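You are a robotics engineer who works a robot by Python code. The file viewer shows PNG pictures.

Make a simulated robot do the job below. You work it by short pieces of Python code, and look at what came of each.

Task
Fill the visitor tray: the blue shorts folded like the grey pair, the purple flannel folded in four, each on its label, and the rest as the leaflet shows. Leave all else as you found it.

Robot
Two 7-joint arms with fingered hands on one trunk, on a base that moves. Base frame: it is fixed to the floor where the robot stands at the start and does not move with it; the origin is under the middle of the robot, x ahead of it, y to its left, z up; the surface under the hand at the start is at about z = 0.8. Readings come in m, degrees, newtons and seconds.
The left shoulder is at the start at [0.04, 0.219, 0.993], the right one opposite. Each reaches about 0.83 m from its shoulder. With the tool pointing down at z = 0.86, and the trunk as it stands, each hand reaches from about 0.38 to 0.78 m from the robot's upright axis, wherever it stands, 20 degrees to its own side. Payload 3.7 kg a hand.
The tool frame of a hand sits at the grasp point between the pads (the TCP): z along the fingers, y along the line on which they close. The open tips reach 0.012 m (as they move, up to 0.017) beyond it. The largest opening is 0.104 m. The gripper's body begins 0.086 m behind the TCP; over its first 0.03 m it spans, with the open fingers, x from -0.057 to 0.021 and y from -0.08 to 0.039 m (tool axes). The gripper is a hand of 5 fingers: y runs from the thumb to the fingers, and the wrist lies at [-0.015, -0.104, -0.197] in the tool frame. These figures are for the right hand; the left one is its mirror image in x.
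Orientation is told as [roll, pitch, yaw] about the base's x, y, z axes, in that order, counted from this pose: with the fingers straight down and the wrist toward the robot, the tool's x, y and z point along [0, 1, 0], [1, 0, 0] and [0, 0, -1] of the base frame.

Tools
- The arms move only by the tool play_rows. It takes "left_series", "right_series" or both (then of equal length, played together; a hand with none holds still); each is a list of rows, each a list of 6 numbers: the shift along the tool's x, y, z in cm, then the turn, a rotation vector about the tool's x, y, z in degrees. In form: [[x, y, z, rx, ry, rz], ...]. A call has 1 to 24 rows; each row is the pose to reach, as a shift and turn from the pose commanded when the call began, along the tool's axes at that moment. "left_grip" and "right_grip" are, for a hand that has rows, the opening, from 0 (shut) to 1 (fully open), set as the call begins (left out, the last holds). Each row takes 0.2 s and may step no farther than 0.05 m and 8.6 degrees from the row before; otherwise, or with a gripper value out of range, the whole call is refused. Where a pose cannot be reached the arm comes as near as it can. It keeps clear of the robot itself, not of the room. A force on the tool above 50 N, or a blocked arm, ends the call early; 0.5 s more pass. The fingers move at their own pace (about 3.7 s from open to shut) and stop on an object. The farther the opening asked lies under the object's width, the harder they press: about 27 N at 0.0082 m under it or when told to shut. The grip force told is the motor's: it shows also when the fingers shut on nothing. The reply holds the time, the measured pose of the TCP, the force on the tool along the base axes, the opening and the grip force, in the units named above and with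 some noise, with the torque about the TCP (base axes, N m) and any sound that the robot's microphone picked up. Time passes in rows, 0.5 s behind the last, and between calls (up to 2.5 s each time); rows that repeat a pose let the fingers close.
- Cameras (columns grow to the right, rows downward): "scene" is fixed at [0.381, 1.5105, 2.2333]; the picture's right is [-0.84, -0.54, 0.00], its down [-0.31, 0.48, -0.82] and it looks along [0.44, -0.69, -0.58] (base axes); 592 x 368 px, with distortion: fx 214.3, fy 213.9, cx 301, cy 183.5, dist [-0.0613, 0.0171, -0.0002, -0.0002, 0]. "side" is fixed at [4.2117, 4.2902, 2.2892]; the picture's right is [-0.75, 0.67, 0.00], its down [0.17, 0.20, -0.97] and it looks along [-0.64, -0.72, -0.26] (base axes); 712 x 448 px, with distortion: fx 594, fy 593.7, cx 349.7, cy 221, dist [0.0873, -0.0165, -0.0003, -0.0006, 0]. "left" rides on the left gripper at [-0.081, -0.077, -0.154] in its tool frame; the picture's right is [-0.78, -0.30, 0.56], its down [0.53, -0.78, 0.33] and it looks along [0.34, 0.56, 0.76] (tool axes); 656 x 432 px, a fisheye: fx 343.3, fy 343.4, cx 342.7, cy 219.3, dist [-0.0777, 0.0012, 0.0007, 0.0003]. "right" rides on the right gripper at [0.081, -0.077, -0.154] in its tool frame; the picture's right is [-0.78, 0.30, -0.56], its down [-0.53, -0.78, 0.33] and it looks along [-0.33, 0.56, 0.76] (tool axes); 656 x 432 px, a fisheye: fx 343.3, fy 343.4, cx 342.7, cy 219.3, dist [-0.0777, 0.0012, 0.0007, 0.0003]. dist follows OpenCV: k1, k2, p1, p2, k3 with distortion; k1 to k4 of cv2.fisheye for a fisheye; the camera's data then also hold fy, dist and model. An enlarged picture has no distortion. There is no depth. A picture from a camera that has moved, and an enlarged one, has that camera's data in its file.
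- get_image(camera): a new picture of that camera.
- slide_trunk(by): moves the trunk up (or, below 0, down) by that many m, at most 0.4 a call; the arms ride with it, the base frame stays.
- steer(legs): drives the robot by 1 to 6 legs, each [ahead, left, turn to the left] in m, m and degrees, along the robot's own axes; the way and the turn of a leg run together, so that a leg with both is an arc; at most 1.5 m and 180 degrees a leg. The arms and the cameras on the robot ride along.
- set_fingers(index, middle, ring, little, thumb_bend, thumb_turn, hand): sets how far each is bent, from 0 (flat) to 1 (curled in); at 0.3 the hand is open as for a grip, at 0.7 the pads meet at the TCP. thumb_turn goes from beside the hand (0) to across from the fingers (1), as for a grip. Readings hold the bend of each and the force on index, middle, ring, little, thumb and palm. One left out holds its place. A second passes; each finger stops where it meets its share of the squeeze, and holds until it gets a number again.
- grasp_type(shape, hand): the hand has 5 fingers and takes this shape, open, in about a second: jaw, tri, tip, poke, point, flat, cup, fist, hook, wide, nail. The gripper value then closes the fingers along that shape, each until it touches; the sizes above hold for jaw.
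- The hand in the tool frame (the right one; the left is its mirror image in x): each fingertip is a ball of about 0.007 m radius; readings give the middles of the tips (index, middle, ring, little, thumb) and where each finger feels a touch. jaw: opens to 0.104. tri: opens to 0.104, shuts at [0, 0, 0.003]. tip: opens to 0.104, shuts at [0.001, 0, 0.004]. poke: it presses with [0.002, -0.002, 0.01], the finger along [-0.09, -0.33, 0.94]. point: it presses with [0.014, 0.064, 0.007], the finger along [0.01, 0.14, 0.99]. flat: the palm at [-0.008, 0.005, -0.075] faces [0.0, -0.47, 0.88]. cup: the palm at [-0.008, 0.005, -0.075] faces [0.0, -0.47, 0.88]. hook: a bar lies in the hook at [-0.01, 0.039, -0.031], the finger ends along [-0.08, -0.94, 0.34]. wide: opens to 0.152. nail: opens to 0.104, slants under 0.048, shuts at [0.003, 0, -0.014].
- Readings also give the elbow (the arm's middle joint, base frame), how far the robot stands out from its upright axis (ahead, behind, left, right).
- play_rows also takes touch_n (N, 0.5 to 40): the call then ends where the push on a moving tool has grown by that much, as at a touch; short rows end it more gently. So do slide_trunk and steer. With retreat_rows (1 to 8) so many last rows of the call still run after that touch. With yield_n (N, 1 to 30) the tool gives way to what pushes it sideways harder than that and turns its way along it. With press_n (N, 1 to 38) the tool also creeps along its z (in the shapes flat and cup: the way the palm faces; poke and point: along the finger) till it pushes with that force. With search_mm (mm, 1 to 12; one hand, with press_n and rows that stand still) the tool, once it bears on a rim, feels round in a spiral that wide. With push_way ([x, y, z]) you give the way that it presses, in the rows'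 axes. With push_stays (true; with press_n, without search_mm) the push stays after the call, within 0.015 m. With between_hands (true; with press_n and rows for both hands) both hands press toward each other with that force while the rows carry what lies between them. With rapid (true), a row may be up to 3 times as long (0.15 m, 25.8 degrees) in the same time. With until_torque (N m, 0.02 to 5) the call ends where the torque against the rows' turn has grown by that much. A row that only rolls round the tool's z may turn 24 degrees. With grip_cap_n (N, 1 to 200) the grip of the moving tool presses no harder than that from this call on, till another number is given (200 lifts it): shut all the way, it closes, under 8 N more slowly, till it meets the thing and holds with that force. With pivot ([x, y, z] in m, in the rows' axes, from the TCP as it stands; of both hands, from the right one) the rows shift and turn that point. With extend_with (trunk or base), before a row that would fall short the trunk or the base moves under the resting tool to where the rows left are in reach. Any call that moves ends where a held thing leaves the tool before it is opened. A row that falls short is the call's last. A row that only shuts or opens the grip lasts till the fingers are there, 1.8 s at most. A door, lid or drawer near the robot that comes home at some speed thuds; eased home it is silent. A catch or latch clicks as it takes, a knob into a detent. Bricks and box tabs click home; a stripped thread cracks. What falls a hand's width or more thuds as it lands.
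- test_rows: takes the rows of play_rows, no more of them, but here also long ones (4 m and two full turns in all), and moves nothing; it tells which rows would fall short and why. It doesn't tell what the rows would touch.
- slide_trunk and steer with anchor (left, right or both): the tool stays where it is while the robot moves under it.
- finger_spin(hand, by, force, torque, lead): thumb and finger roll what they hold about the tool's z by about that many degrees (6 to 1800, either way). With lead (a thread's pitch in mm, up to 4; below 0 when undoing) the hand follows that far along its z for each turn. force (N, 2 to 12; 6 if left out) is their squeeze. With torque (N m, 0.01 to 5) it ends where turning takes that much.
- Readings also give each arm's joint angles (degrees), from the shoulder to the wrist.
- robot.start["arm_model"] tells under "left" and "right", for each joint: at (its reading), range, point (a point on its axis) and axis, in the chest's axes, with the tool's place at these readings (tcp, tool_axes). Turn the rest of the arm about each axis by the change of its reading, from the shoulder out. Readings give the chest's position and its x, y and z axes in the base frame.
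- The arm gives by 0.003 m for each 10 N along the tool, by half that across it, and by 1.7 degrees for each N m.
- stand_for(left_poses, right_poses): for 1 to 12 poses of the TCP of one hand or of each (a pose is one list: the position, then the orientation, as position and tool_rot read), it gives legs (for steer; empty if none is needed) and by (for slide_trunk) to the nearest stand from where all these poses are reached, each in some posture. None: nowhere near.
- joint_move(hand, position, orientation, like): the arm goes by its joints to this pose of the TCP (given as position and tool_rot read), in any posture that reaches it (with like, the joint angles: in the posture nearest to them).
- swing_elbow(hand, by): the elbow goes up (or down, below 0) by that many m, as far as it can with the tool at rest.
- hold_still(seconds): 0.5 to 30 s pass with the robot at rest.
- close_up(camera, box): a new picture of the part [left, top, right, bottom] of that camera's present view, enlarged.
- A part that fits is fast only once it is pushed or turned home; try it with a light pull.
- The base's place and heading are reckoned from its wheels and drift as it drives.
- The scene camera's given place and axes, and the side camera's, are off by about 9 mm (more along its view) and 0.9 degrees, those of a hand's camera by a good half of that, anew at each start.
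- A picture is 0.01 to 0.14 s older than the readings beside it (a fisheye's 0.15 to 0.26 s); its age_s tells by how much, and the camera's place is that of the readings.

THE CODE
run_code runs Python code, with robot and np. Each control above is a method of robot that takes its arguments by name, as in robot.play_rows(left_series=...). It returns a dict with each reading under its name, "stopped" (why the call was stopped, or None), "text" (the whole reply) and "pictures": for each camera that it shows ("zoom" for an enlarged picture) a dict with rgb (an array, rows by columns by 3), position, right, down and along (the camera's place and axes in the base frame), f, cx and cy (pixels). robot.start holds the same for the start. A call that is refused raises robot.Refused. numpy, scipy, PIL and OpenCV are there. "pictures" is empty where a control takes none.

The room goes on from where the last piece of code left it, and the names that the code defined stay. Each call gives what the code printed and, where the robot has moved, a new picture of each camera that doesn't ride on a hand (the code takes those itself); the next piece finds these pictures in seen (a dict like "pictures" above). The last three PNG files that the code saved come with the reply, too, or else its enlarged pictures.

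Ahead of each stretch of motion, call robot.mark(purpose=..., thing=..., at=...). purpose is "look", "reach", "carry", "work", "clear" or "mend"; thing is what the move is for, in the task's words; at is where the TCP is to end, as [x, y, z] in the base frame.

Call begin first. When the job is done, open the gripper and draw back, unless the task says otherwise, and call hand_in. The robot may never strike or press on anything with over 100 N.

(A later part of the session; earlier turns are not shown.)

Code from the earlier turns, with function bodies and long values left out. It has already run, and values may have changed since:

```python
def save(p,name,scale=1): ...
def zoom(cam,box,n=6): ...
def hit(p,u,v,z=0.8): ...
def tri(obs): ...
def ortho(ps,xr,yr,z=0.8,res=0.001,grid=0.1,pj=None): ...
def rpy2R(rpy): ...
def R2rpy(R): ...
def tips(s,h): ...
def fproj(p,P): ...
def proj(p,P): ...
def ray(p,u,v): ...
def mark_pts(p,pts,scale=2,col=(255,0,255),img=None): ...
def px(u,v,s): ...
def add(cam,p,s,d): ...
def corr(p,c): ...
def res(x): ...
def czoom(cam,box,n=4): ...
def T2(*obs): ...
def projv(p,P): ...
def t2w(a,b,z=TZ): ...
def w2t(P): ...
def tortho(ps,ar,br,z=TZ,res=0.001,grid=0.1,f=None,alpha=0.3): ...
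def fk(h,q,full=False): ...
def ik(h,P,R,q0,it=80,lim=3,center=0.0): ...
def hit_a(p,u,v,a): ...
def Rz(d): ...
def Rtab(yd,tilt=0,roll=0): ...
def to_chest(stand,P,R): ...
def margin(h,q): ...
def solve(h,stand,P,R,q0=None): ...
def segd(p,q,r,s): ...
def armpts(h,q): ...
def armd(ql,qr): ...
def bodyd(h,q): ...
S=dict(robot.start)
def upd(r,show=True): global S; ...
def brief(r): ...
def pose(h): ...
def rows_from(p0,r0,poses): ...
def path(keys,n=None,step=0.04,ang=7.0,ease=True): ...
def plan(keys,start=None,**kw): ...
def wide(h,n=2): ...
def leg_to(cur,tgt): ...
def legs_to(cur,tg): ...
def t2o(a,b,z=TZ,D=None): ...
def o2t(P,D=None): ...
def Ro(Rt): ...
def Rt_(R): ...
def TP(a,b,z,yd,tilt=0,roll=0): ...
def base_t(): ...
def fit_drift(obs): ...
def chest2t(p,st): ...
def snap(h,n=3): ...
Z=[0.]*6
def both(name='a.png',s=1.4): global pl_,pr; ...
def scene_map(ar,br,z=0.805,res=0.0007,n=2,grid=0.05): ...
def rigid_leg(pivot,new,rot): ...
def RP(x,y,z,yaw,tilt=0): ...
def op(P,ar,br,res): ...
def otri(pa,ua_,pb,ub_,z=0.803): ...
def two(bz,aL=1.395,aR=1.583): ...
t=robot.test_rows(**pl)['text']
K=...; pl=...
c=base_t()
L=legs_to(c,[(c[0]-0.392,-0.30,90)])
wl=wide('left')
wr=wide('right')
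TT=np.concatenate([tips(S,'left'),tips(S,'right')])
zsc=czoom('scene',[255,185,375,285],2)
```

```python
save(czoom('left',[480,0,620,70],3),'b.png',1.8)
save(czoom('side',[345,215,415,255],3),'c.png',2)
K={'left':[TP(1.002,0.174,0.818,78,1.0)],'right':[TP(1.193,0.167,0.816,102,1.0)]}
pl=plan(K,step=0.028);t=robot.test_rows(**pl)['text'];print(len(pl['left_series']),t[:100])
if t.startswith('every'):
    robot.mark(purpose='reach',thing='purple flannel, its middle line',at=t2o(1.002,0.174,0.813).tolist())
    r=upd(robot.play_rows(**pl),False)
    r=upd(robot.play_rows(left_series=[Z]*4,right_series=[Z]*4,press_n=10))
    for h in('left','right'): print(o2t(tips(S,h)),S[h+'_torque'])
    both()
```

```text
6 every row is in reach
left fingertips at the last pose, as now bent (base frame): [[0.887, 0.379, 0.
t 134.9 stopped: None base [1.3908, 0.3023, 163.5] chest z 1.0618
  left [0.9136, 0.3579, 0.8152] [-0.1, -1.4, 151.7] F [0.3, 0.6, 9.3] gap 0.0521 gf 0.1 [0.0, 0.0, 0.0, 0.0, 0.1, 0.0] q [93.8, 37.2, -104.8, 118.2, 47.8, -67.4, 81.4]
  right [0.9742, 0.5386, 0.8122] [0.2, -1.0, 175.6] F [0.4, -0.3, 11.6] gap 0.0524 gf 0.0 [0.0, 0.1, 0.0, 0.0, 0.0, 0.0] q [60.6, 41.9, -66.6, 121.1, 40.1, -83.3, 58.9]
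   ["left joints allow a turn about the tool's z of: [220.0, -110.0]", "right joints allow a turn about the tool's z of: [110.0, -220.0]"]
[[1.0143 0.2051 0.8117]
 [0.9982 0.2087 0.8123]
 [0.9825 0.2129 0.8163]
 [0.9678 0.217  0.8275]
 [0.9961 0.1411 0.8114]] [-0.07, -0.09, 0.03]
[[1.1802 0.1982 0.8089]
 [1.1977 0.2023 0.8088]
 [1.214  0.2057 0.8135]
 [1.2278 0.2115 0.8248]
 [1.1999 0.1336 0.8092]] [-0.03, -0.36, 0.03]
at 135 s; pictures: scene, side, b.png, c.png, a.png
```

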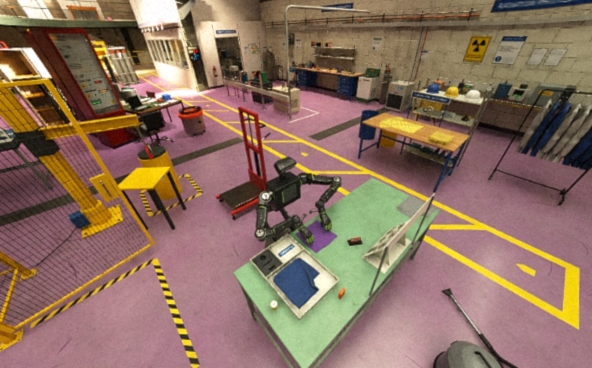

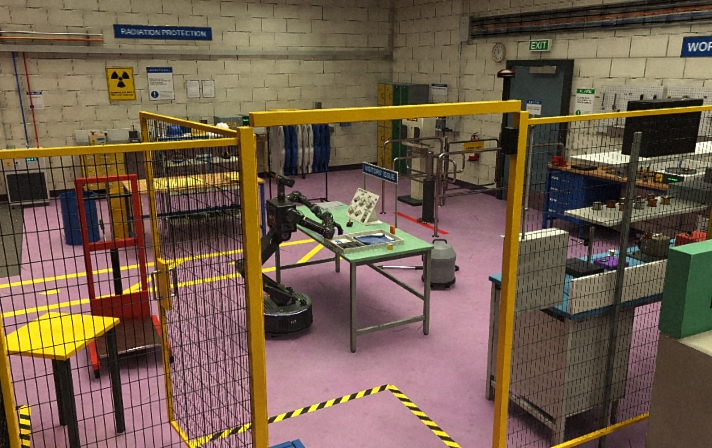

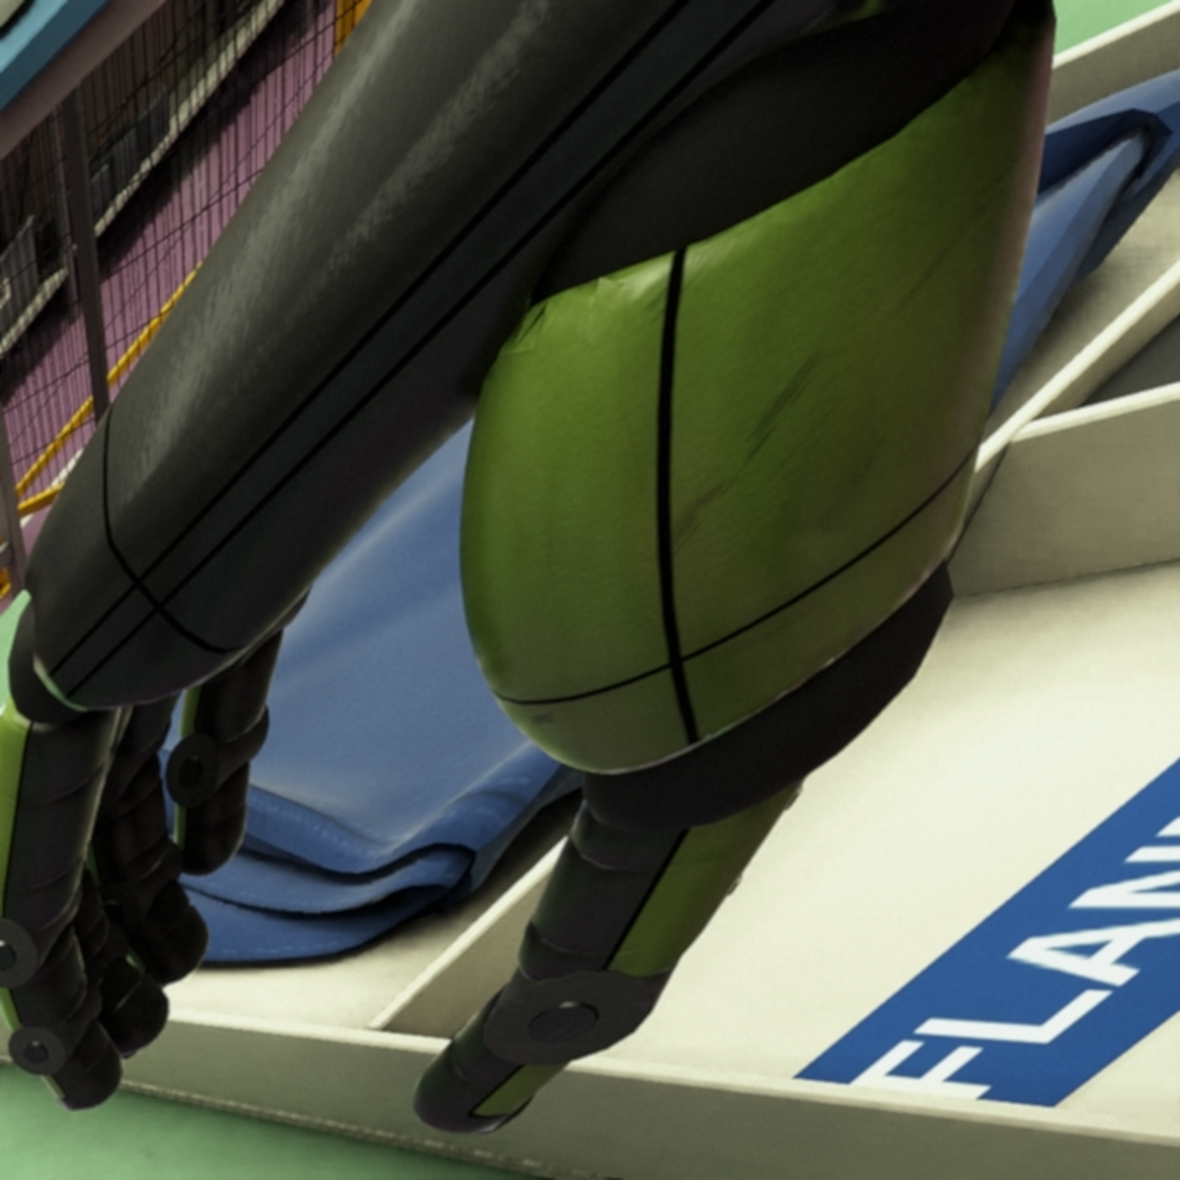

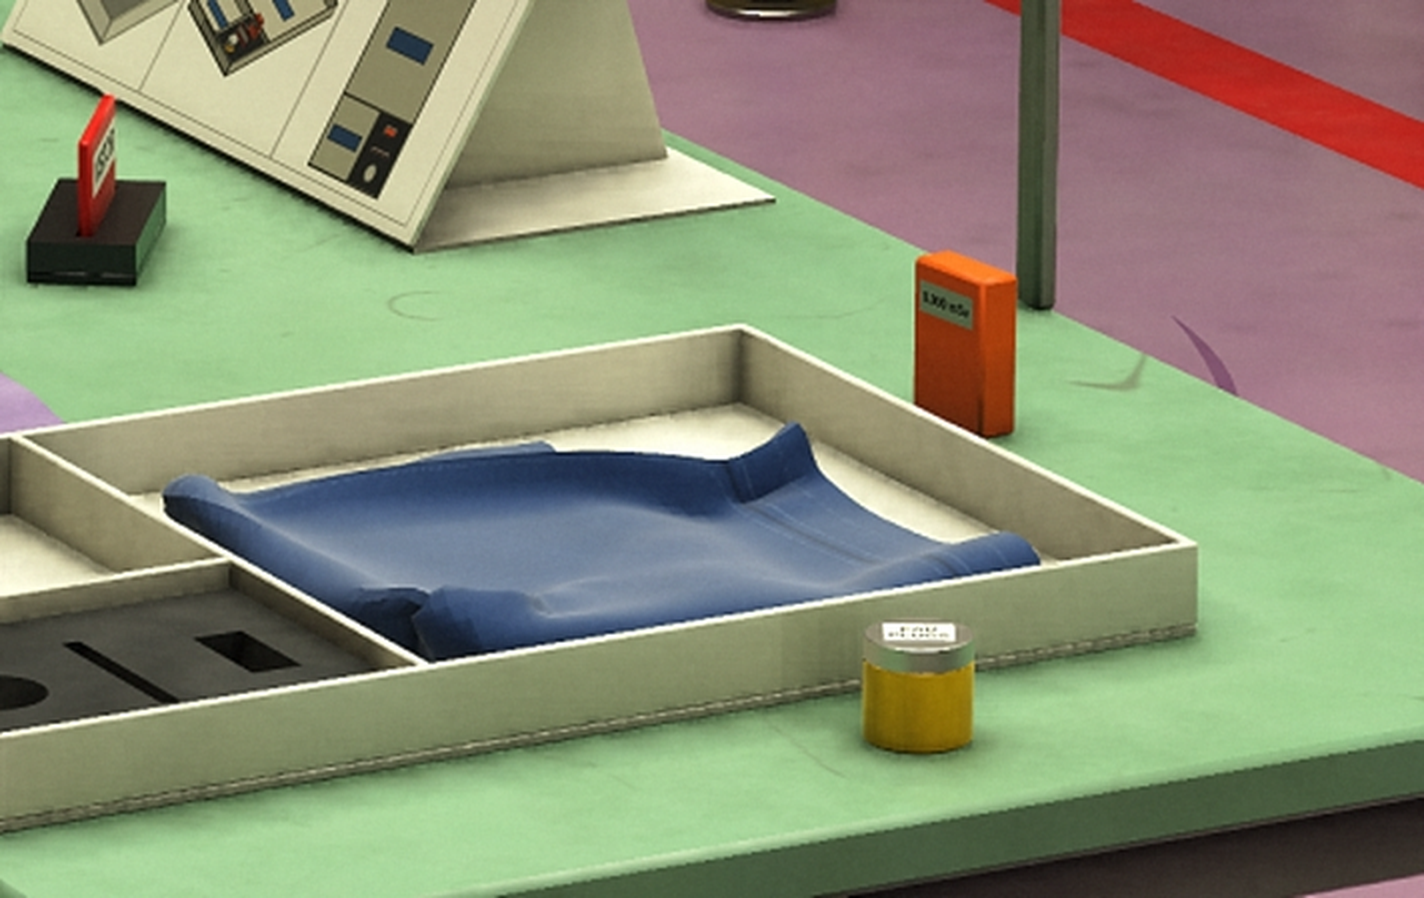

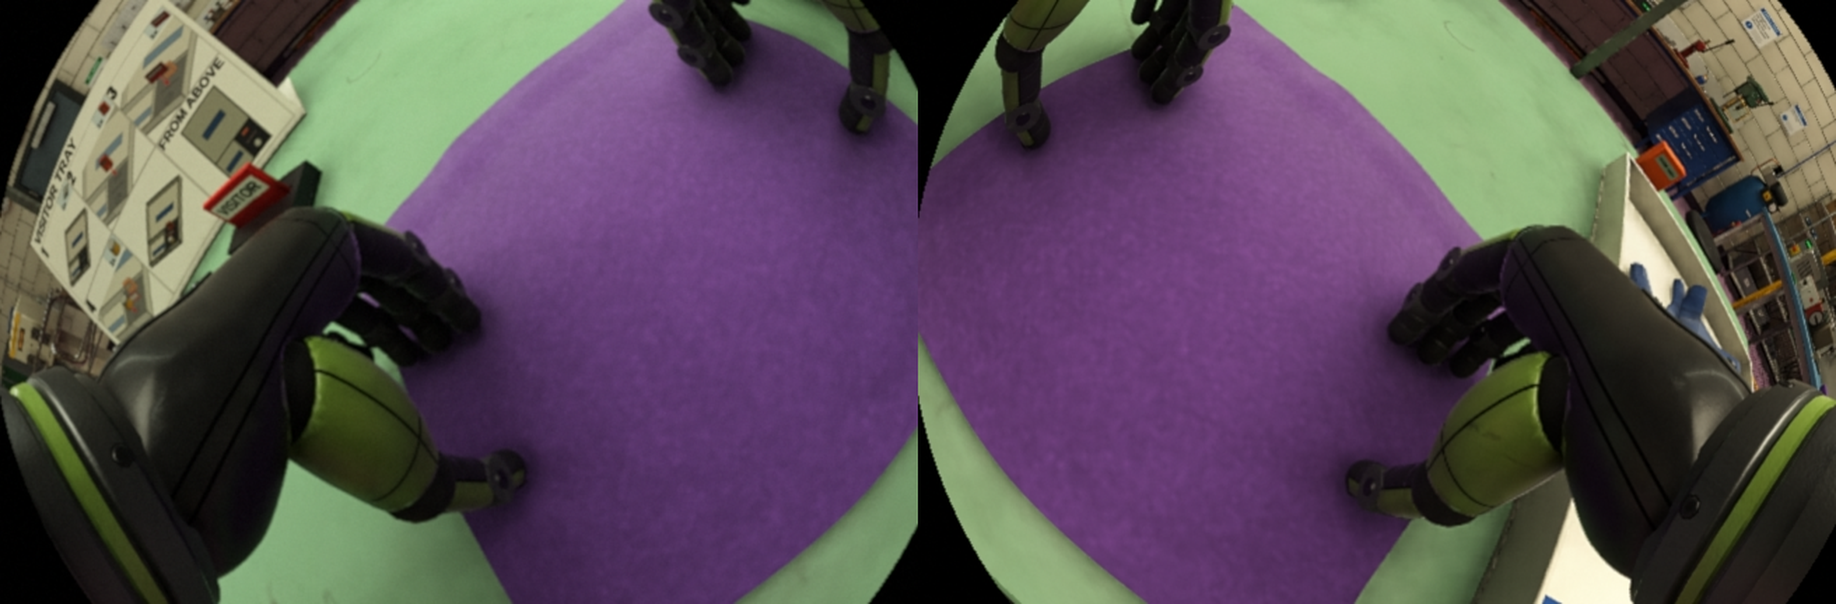

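```python
robot.mark(purpose='work',thing='purple flannel: first fold',at=S['left_position'])
r=upd(robot.play_rows(left_series=[[0,0,0.01,0.2,0,0]],right_series=[[0,0,0.02,0.9,0,0]],press_n=10,left_grip=0,right_grip=0))
for h in('left','right'): print(S[h+'_fingertips'],S[h+'_torque'])
both()
save(czoom('side',[305,205,360,245],2),'b.png',2)
```

```text
t 135.6 stopped: None base [1.3908, 0.3023, 163.5] chest z 1.0617
  left [0.9138, 0.3583, 0.8152] [0.1, -1.2, 151.7] F [0.5, 0.8, 10.4] gap 0.0432 gf 0.1 [0.0, 0.1, 0.1, 0.0, 0.0, 0.1] q [93.8, 36.9, -104.8, 118.0, 48.1, -67.5, 81.3]
  right [0.9735, 0.5385, 0.8123] [0.0, -0.5, 175.7] F [-0.2, -0.9, 10.3] gap 0.0381 gf 0.0 [0.0, 0.0, 0.0, 0.0, 0.1, 0.0] q [60.9, 41.6, -66.7, 120.7, 40.5, -83.6, 58.5]
   ["left joints allow a turn about the tool's z of: [220.0, -110.0]", "right joints allow a turn about the tool's z of: [110.0, -220.0]"]
[[-0.0057, 0.0258, 0.0041], [0.0116, 0.0247, 0.0038], [0.0274, 0.025, -0.0007], [0.0424, 0.0274, -0.0115], [0.0014, -0.0318, 0.003]] [-0.01, -0.08, -0.04]
[[0.0066, 0.0243, 0.0053], [-0.011, 0.0234, 0.0036], [-0.0278, 0.026, 0.0001], [-0.0432, 0.0259, -0.0121], [0.0004, -0.0321, 0.0031]] [-0.03, -0.08, 0.05]
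at 138 s; pictures: scene, side, a.png, b.png
```

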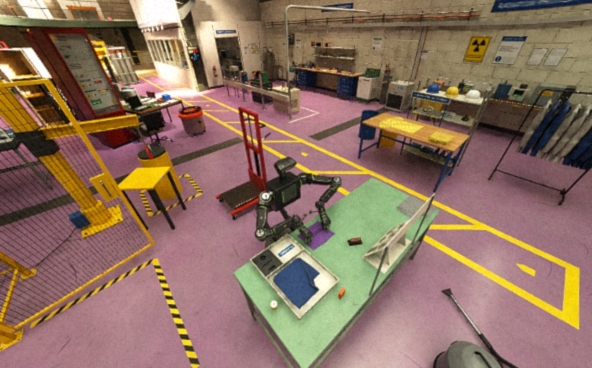

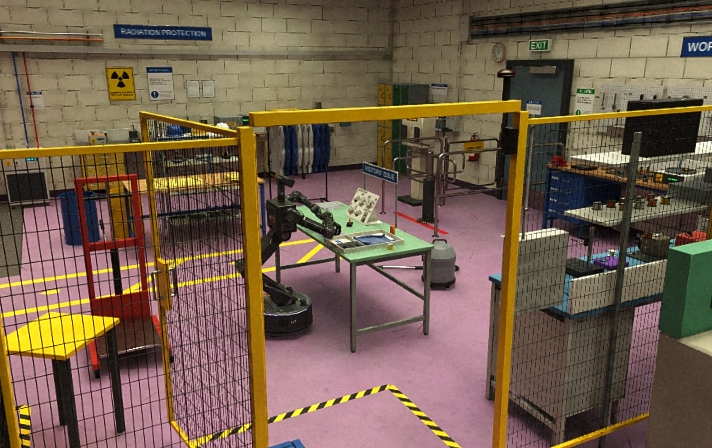

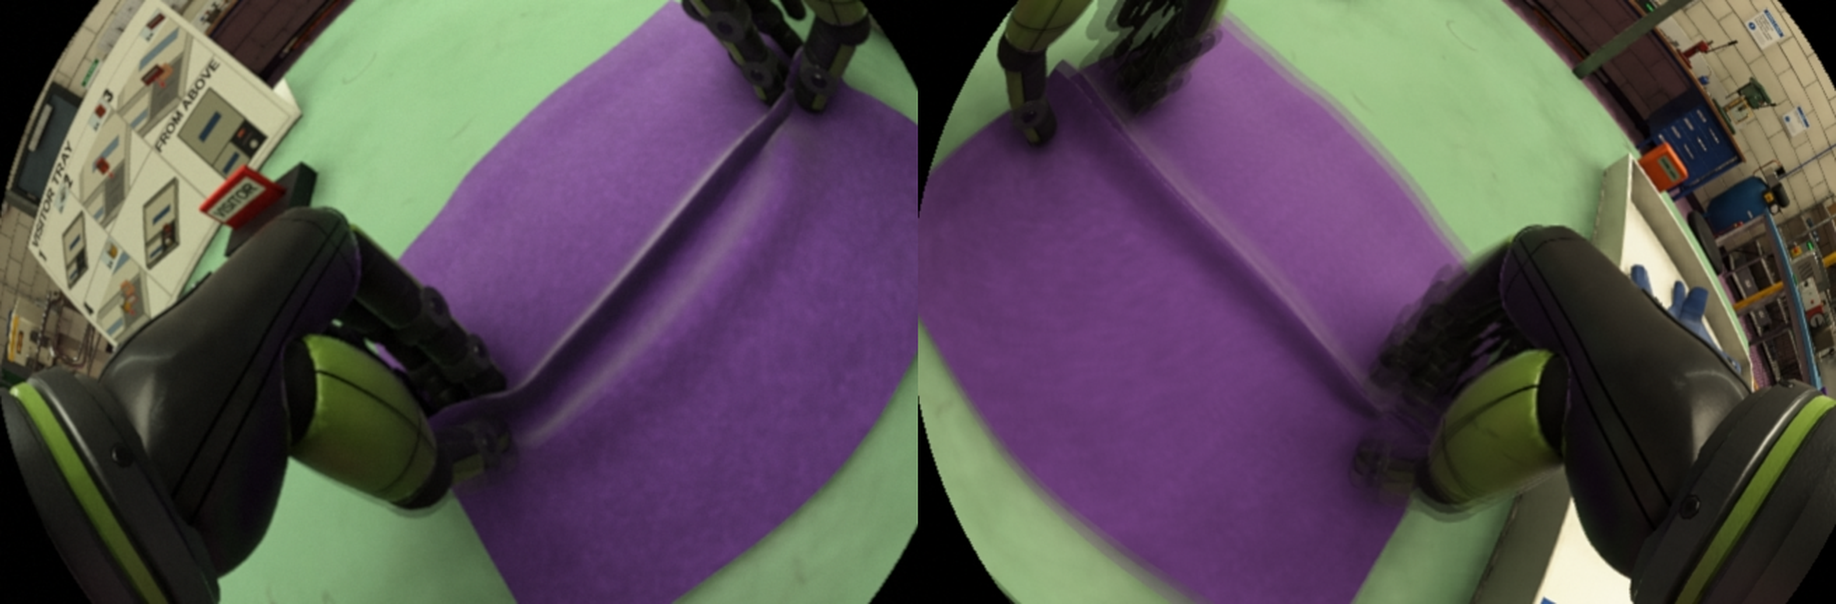

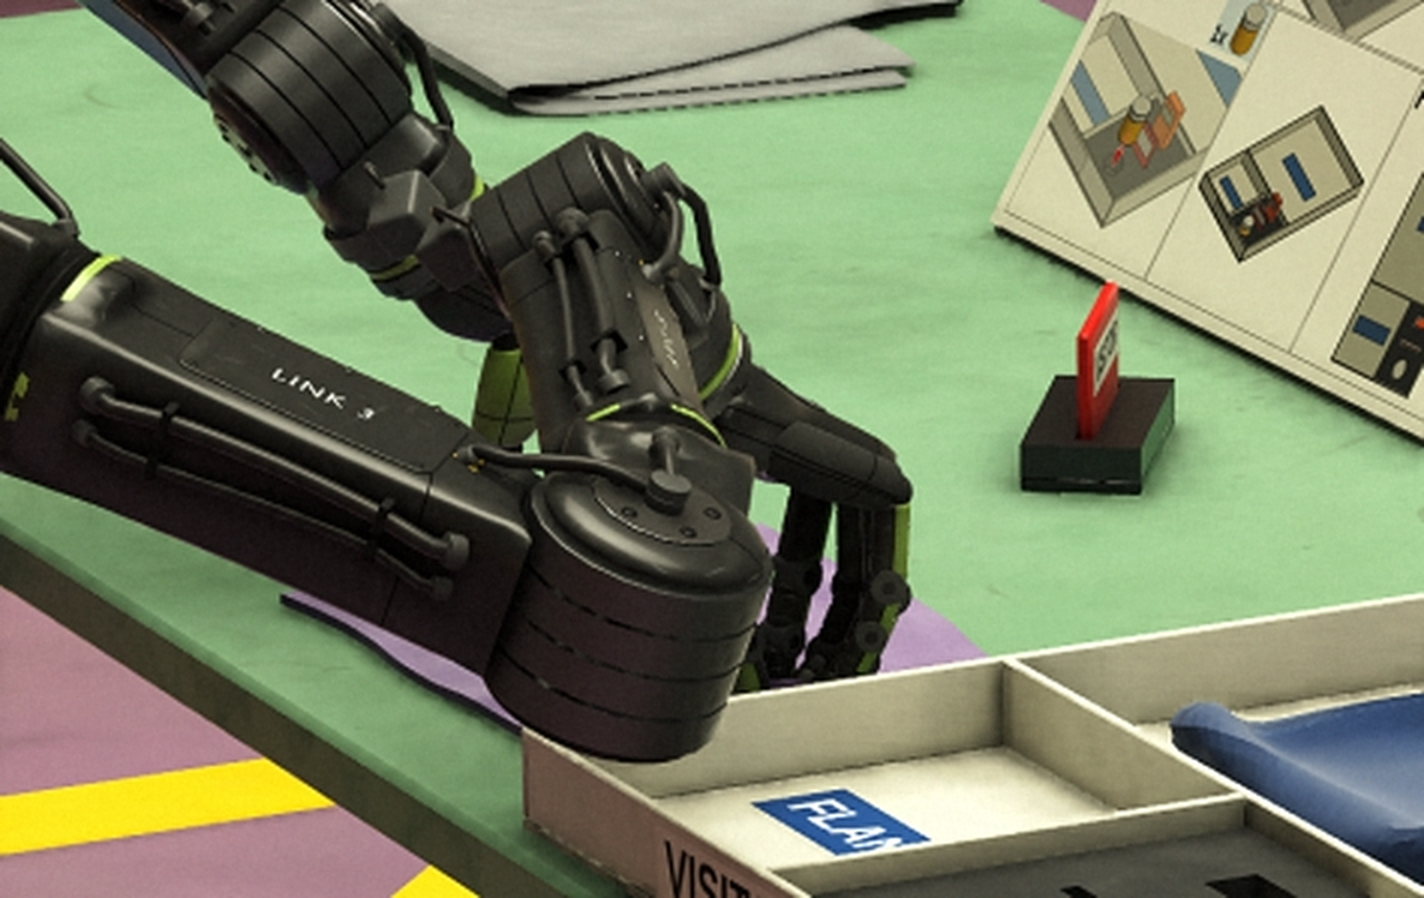

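```python
K={'left':[TP(1.003,0.172,0.86,78,1),TP(1.003,0.19,0.92,78,4),TP(1.003,0.235,0.955,78,10)],'right':[TP(1.192,0.165,0.857,102,1),TP(1.192,0.183,0.917,102,4),TP(1.192,0.228,0.952,102,10)]}
pl=plan(K,step=0.018);t=robot.test_rows(**pl)['text'];print(len(pl['left_series']),t[:100])
robot.mark(purpose='work',thing='purple flannel: first fold',at=K['left'][-1][0].tolist())
r=upd(robot.play_rows(**pl))
both()
save(czoom('side',[305,195,370,245],2),'b.png',2)
save(czoom('scene',[285,200,365,265],2),'c.png',2)
```

```text
11 every row is in reach
left fingertips at the last pose, as now bent (base frame): [[0.857, 0.381, 0.
t 140.7 stopped: None base [1.3908, 0.3023, 163.5] chest z 1.0638
  left [0.8537, 0.3751, 0.9488] [0.0, -9.6, 151.4] F [0.1, 0.7, -0.2] gap 0.0 gf 26.9 [0.0, 0.0, 0.1, 0.1, 0.0, 0.0] q [105.9, 37.3, -97.4, 110.7, 59.4, -67.2, 70.2]
  right [0.9157, 0.5554, 0.9454] [-0.2, -9.5, 175.4] F [0.0, -0.5, -0.2] gap 0.0 gf 26.8 [0.1, 0.0, 0.1, 0.1, 0.1, 0.0] q [74.5, 38.1, -58.9, 114.4, 47.8, -87.6, 52.4]
   ["left joints allow a turn about the tool's z of: [200.0, -150.0]", "right joints allow a turn about the tool's z of: [130.0, -200.0]"]
at 142 s; pictures: scene, side, a.png, b.png, c.png
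```

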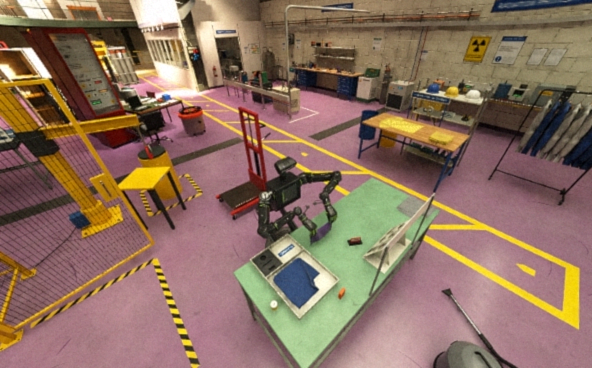

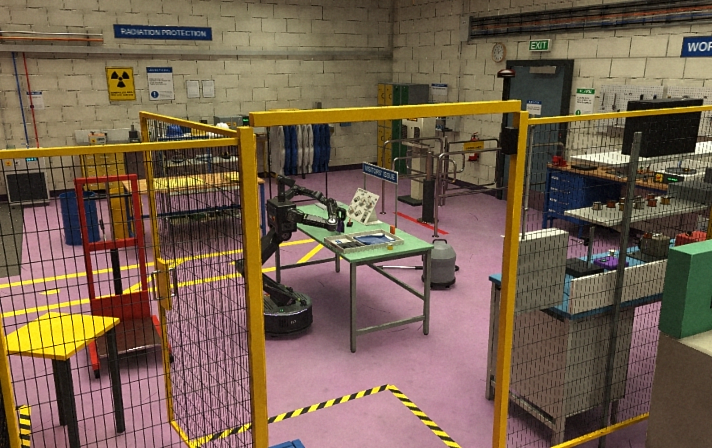

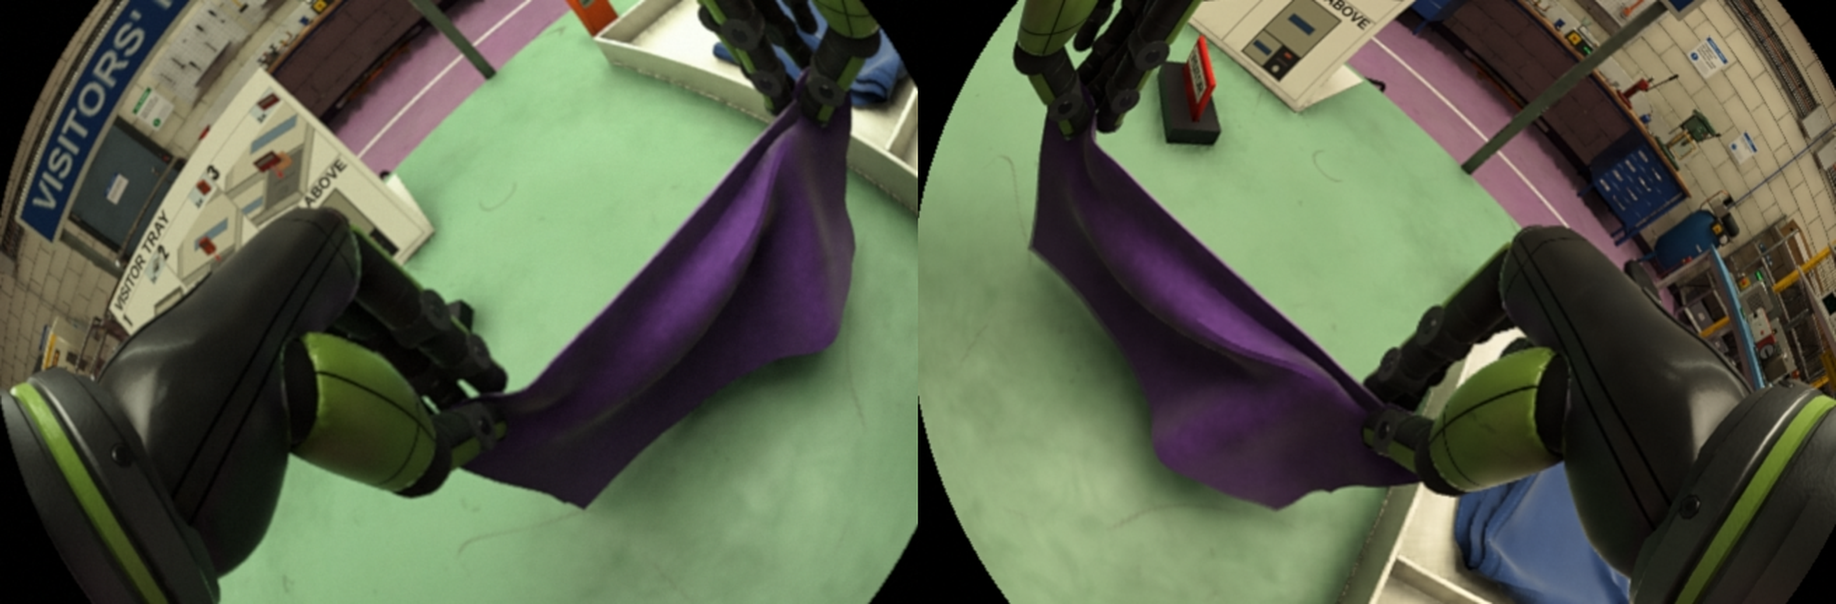

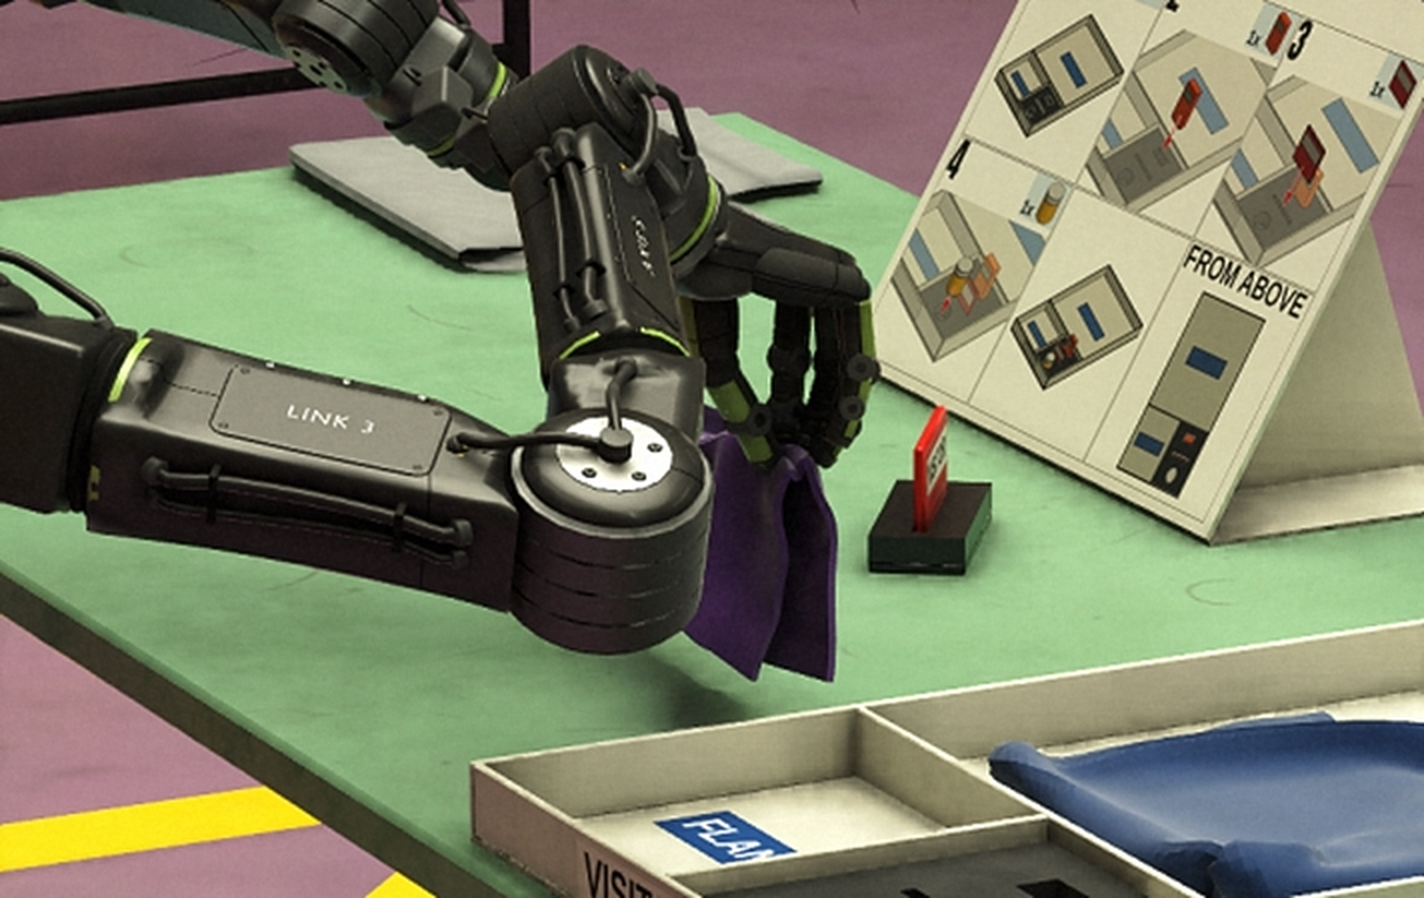

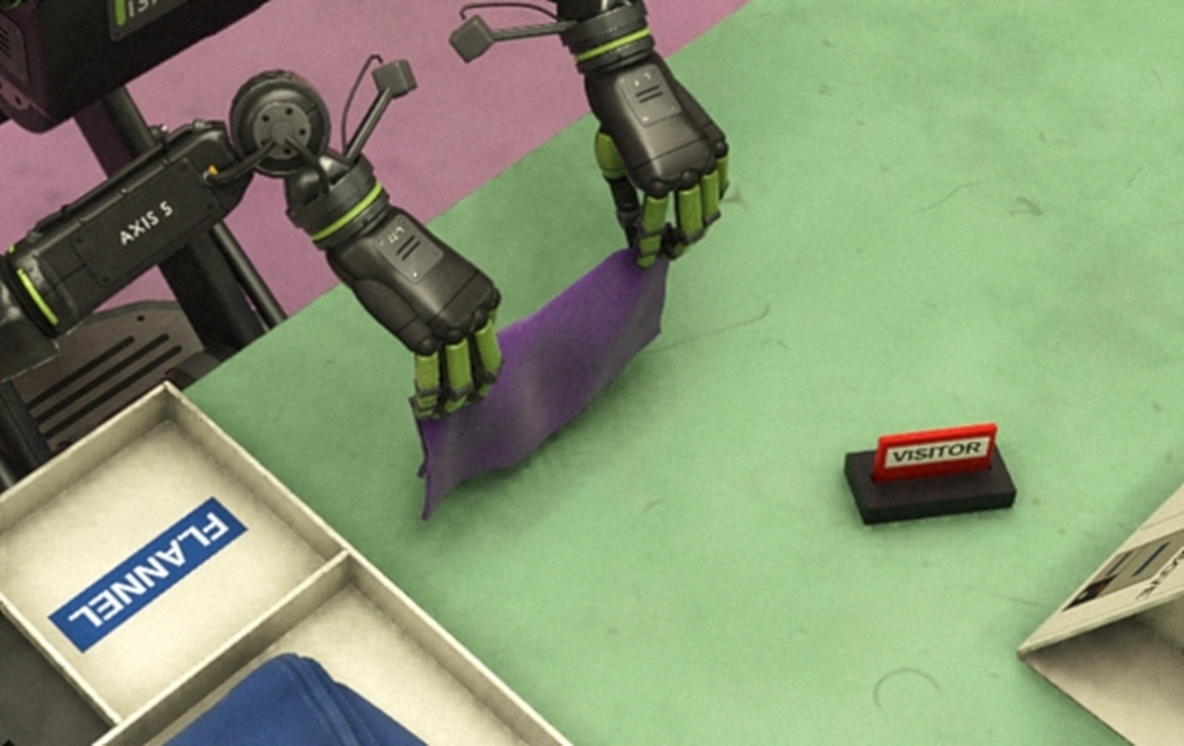

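```python
def twof(bz,aL=1.015,aR=1.204): return {'left':[TP(aL,b+0.007,z+0.003,78,t) for b,z,t in bz],'right':[TP(aR,b,z,102,t) for b,z,t in bz]}
K=twof([(0.29,0.95,16),(0.325,0.94,20),(0.305,0.922,22),(0.26,0.898,24),(0.205,0.86,25),(0.158,0.822,25)])
pl=plan(K,step=0.02);t=robot.test_rows(**pl)['text'];print(len(pl['left_series']),t[:200])
if t.startswith('every'):
    robot.mark(purpose='work',thing='purple flannel: lay the first fold down',at=K['left'][-1][0].tolist())
    r=upd(robot.play_rows(**pl))
    both()
    save(czoom('side',[305,200,370,245],2),'b.png',2)
    save(czoom('scene',[285,205,365,270],2),'c.png',2)
```

```text
17 every row is in reach
left fingertips at the last pose, as now bent (base frame): [[0.927, 0.375, 0.822], [0.92, 0.357, 0.821], [0.913, 0.344, 0.825], [0.909, 0.328, 0.837], [0.937, 0.362, 0.818]]
rig
t 146.0 stopped: None base [1.3908, 0.3023, 163.5] chest z 1.0626
  left [0.9266, 0.3676, 0.8257] [0.0, -24.8, 151.6] F [0.3, 0.7, 1.3] gap 0.0 gf 26.8 [0.1, 0.0, 0.1, 0.1, 0.1, 0.1] q [83.3, 38.9, -106.5, 131.3, 8.8, -78.4, 97.3]
  right [0.9864, 0.5464, 0.8223] [0.0, -24.9, 175.6] F [-0.6, -0.5, 0.0] gap 0.0 gf 27.0 [0.0, 0.1, 0.0, 0.0, 0.0, 0.1] q [45.3, 50.5, -66.1, 135.4, 5.6, -72.9, 68.3]
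   ["left joints allow a turn about the tool's z of: [80.0, -80.0]", "right joints allow a turn about the tool's z of: [50.0, -290.0]"]
at 146 s; pictures: scene, side, a.png, b.png, c.png
```

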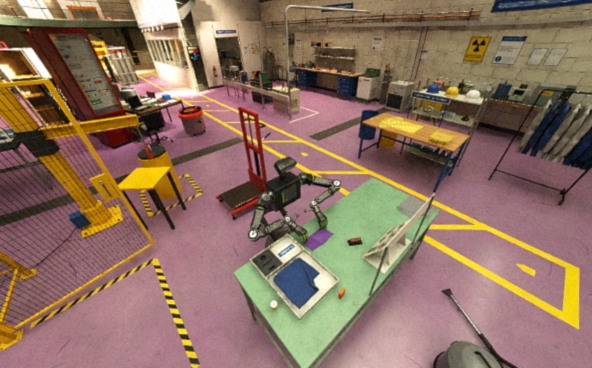

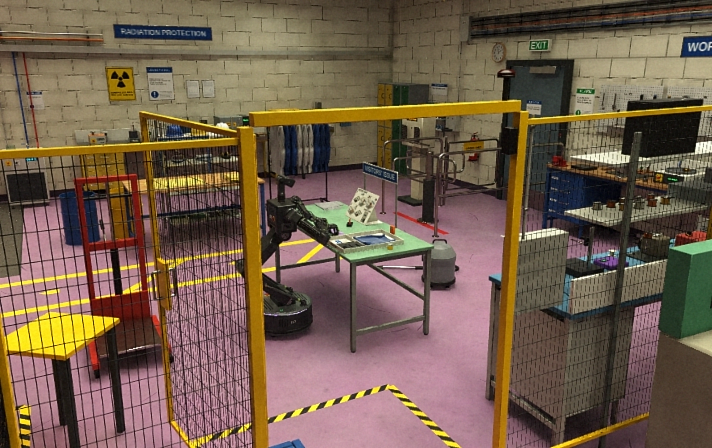

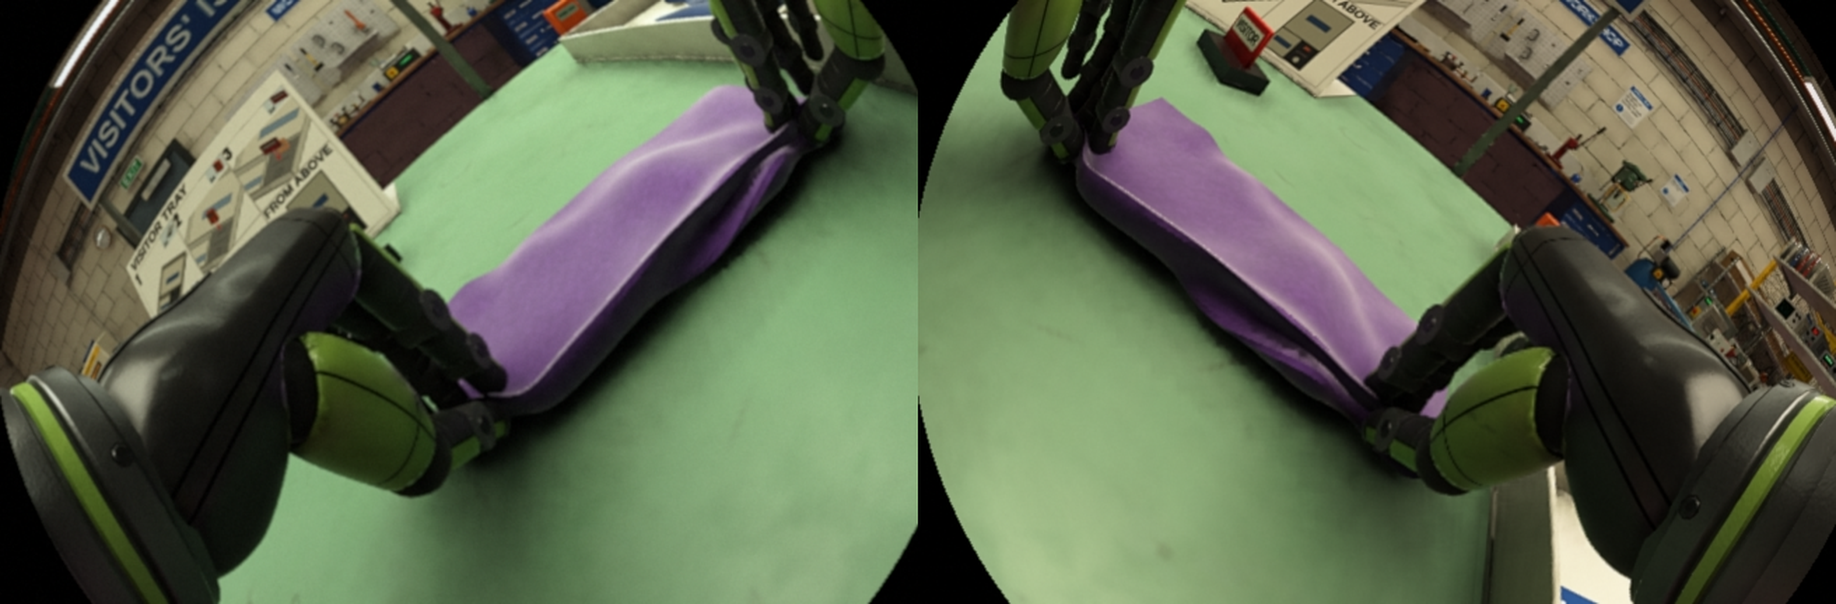

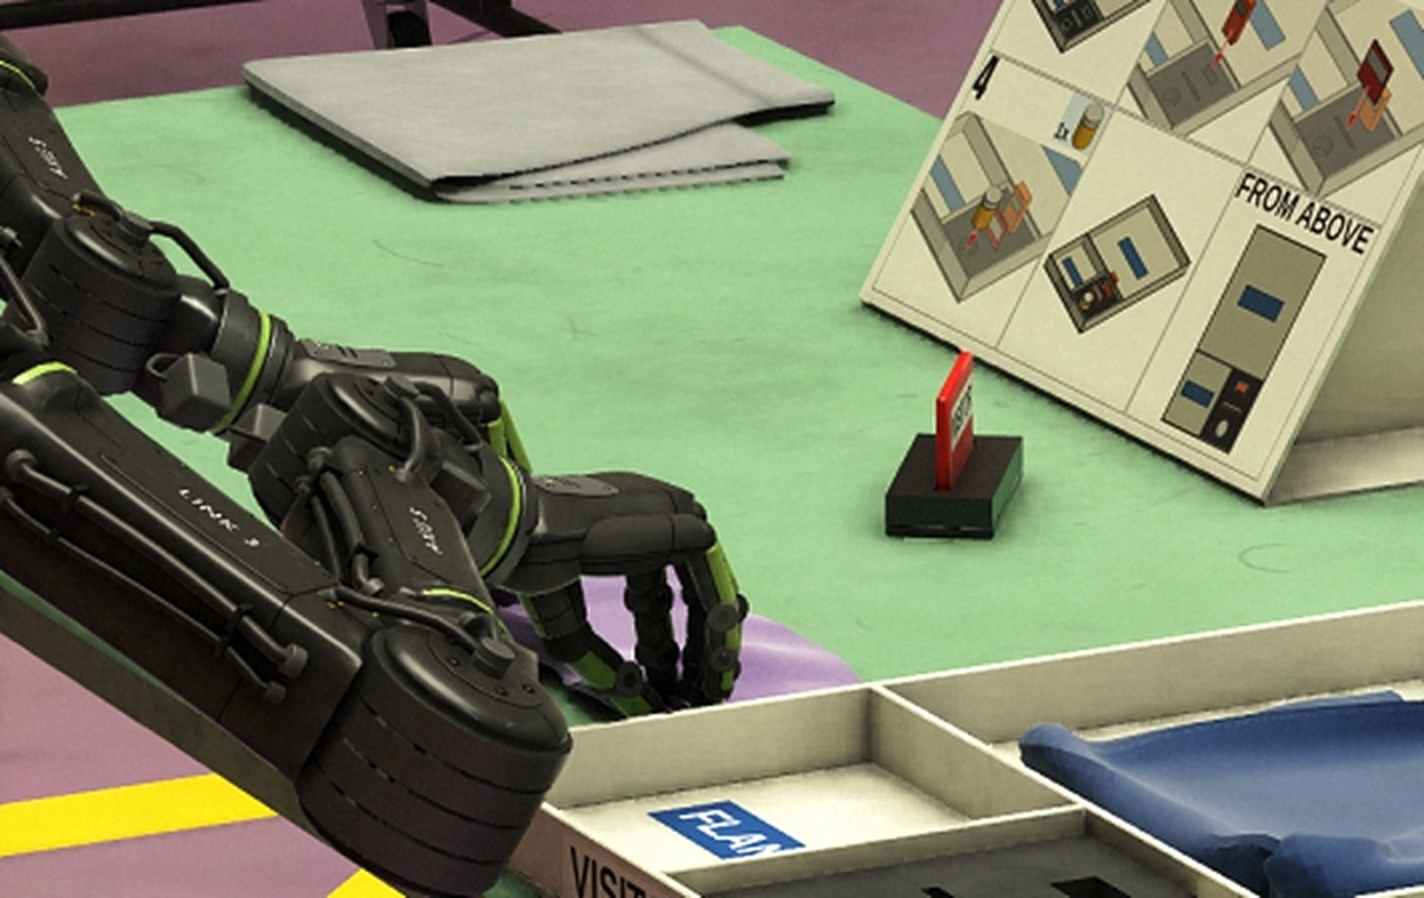

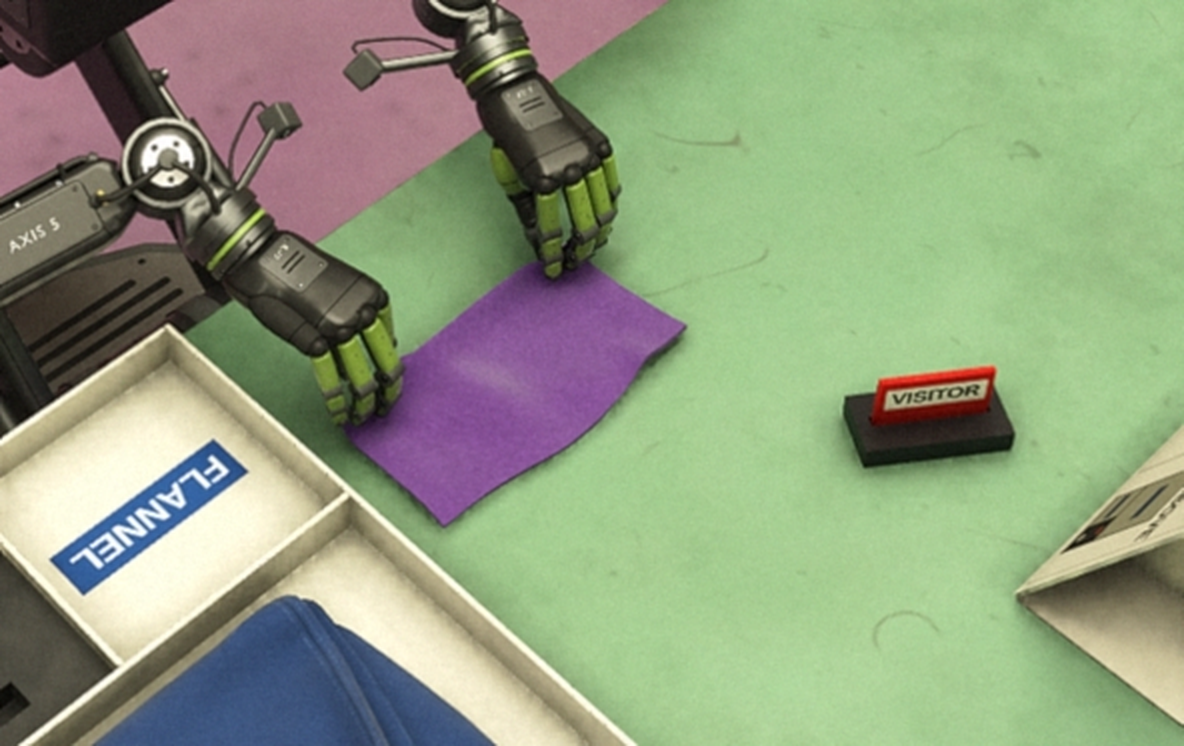

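```python
bz=[(0.158,0.824,24),(0.158,0.826,23),(0.158,0.829,21),(0.158,0.834,19),(0.159,0.845,16)]
K=twof(bz)
pL=K['left']+path([K['left'][-1],TP(0.98,0.165,0.90,82,8),TP(0.80,0.14,0.97,90,0)],n=14)
pR=K['right']+path([K['right'][-1],TP(1.20,0.175,0.89,120,7),TP(1.16,0.205,0.91,150,2),TP(1.112,0.22,0.90,180,0.5)],n=14,ang=7)
pl=dict(left_series=rows_from(*pose('left'),pL),right_series=rows_from(*pose('right'),pR));t=robot.test_rows(**pl)['text'];print(t[:300])
if t.startswith('every'):
    robot.mark(purpose='reach',thing='purple flannel, the line of the second fold',at=pR[-1][0].tolist())
    r=upd(robot.play_rows(**pl,left_grip=0.6,right_grip=0.55))
    wr=wide('right');wl=wide('left')
    save(np.concatenate([tortho([wr],[0.93,1.3],[0.08,0.36],z=0.805,res=0.0005,grid=0.05,f=t2o),scene_map([0.93,1.3],[0.08,0.36],res=0.0005)],1),'a.png')
    both('b.png')
    save(czoom('side',[310,215,360,245],2),'c.png',2)
```

```text
every row is in reach
left fingertips at the last pose, as now bent (base frame): [[0.889, 0.161, 0.965], [0.886, 0.142, 0.965], [0.881, 0.128, 0.969], [0.874, 0.113, 0.981], [0.902, 0.15, 0.967]]
right fingertips at the last pose, as now bent (base frame): [[0.906, 0.471, 0.896], [0.89, 0.474, 0.89
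t 150.9 stopped: None base [1.3908, 0.3023, 163.5] chest z 1.0638
  left [0.8878, 0.1538, 0.9695] [-0.2, 0.0, 163.5] F [-0.1, 0.4, -0.2] gap 0.0635 gf 0.0 [0.0, 0.0, 0.0, 0.0, 0.0, 0.1] q [108.4, 72.4, -88.7, 124.7, 75.8, -79.6, 53.5]
  right [0.8998, 0.4746, 0.9004] [-0.1, -0.7, -106.5] F [-0.2, 0.3, -0.2] gap 0.0572 gf 0.0 [0.1, 0.0, 0.0, 0.0, 0.1, 0.1] q [75.3, 23.2, -58.8, 78.3, 94.8, -81.9, -39.5]
   ["left joints allow a turn about the tool's z of: [200.0, -140.0]", "right joints allow a turn about the tool's z of: [220.0, -60.0]"]
at 151 s; pictures: scene, side, a.png, b.png, c.png
```

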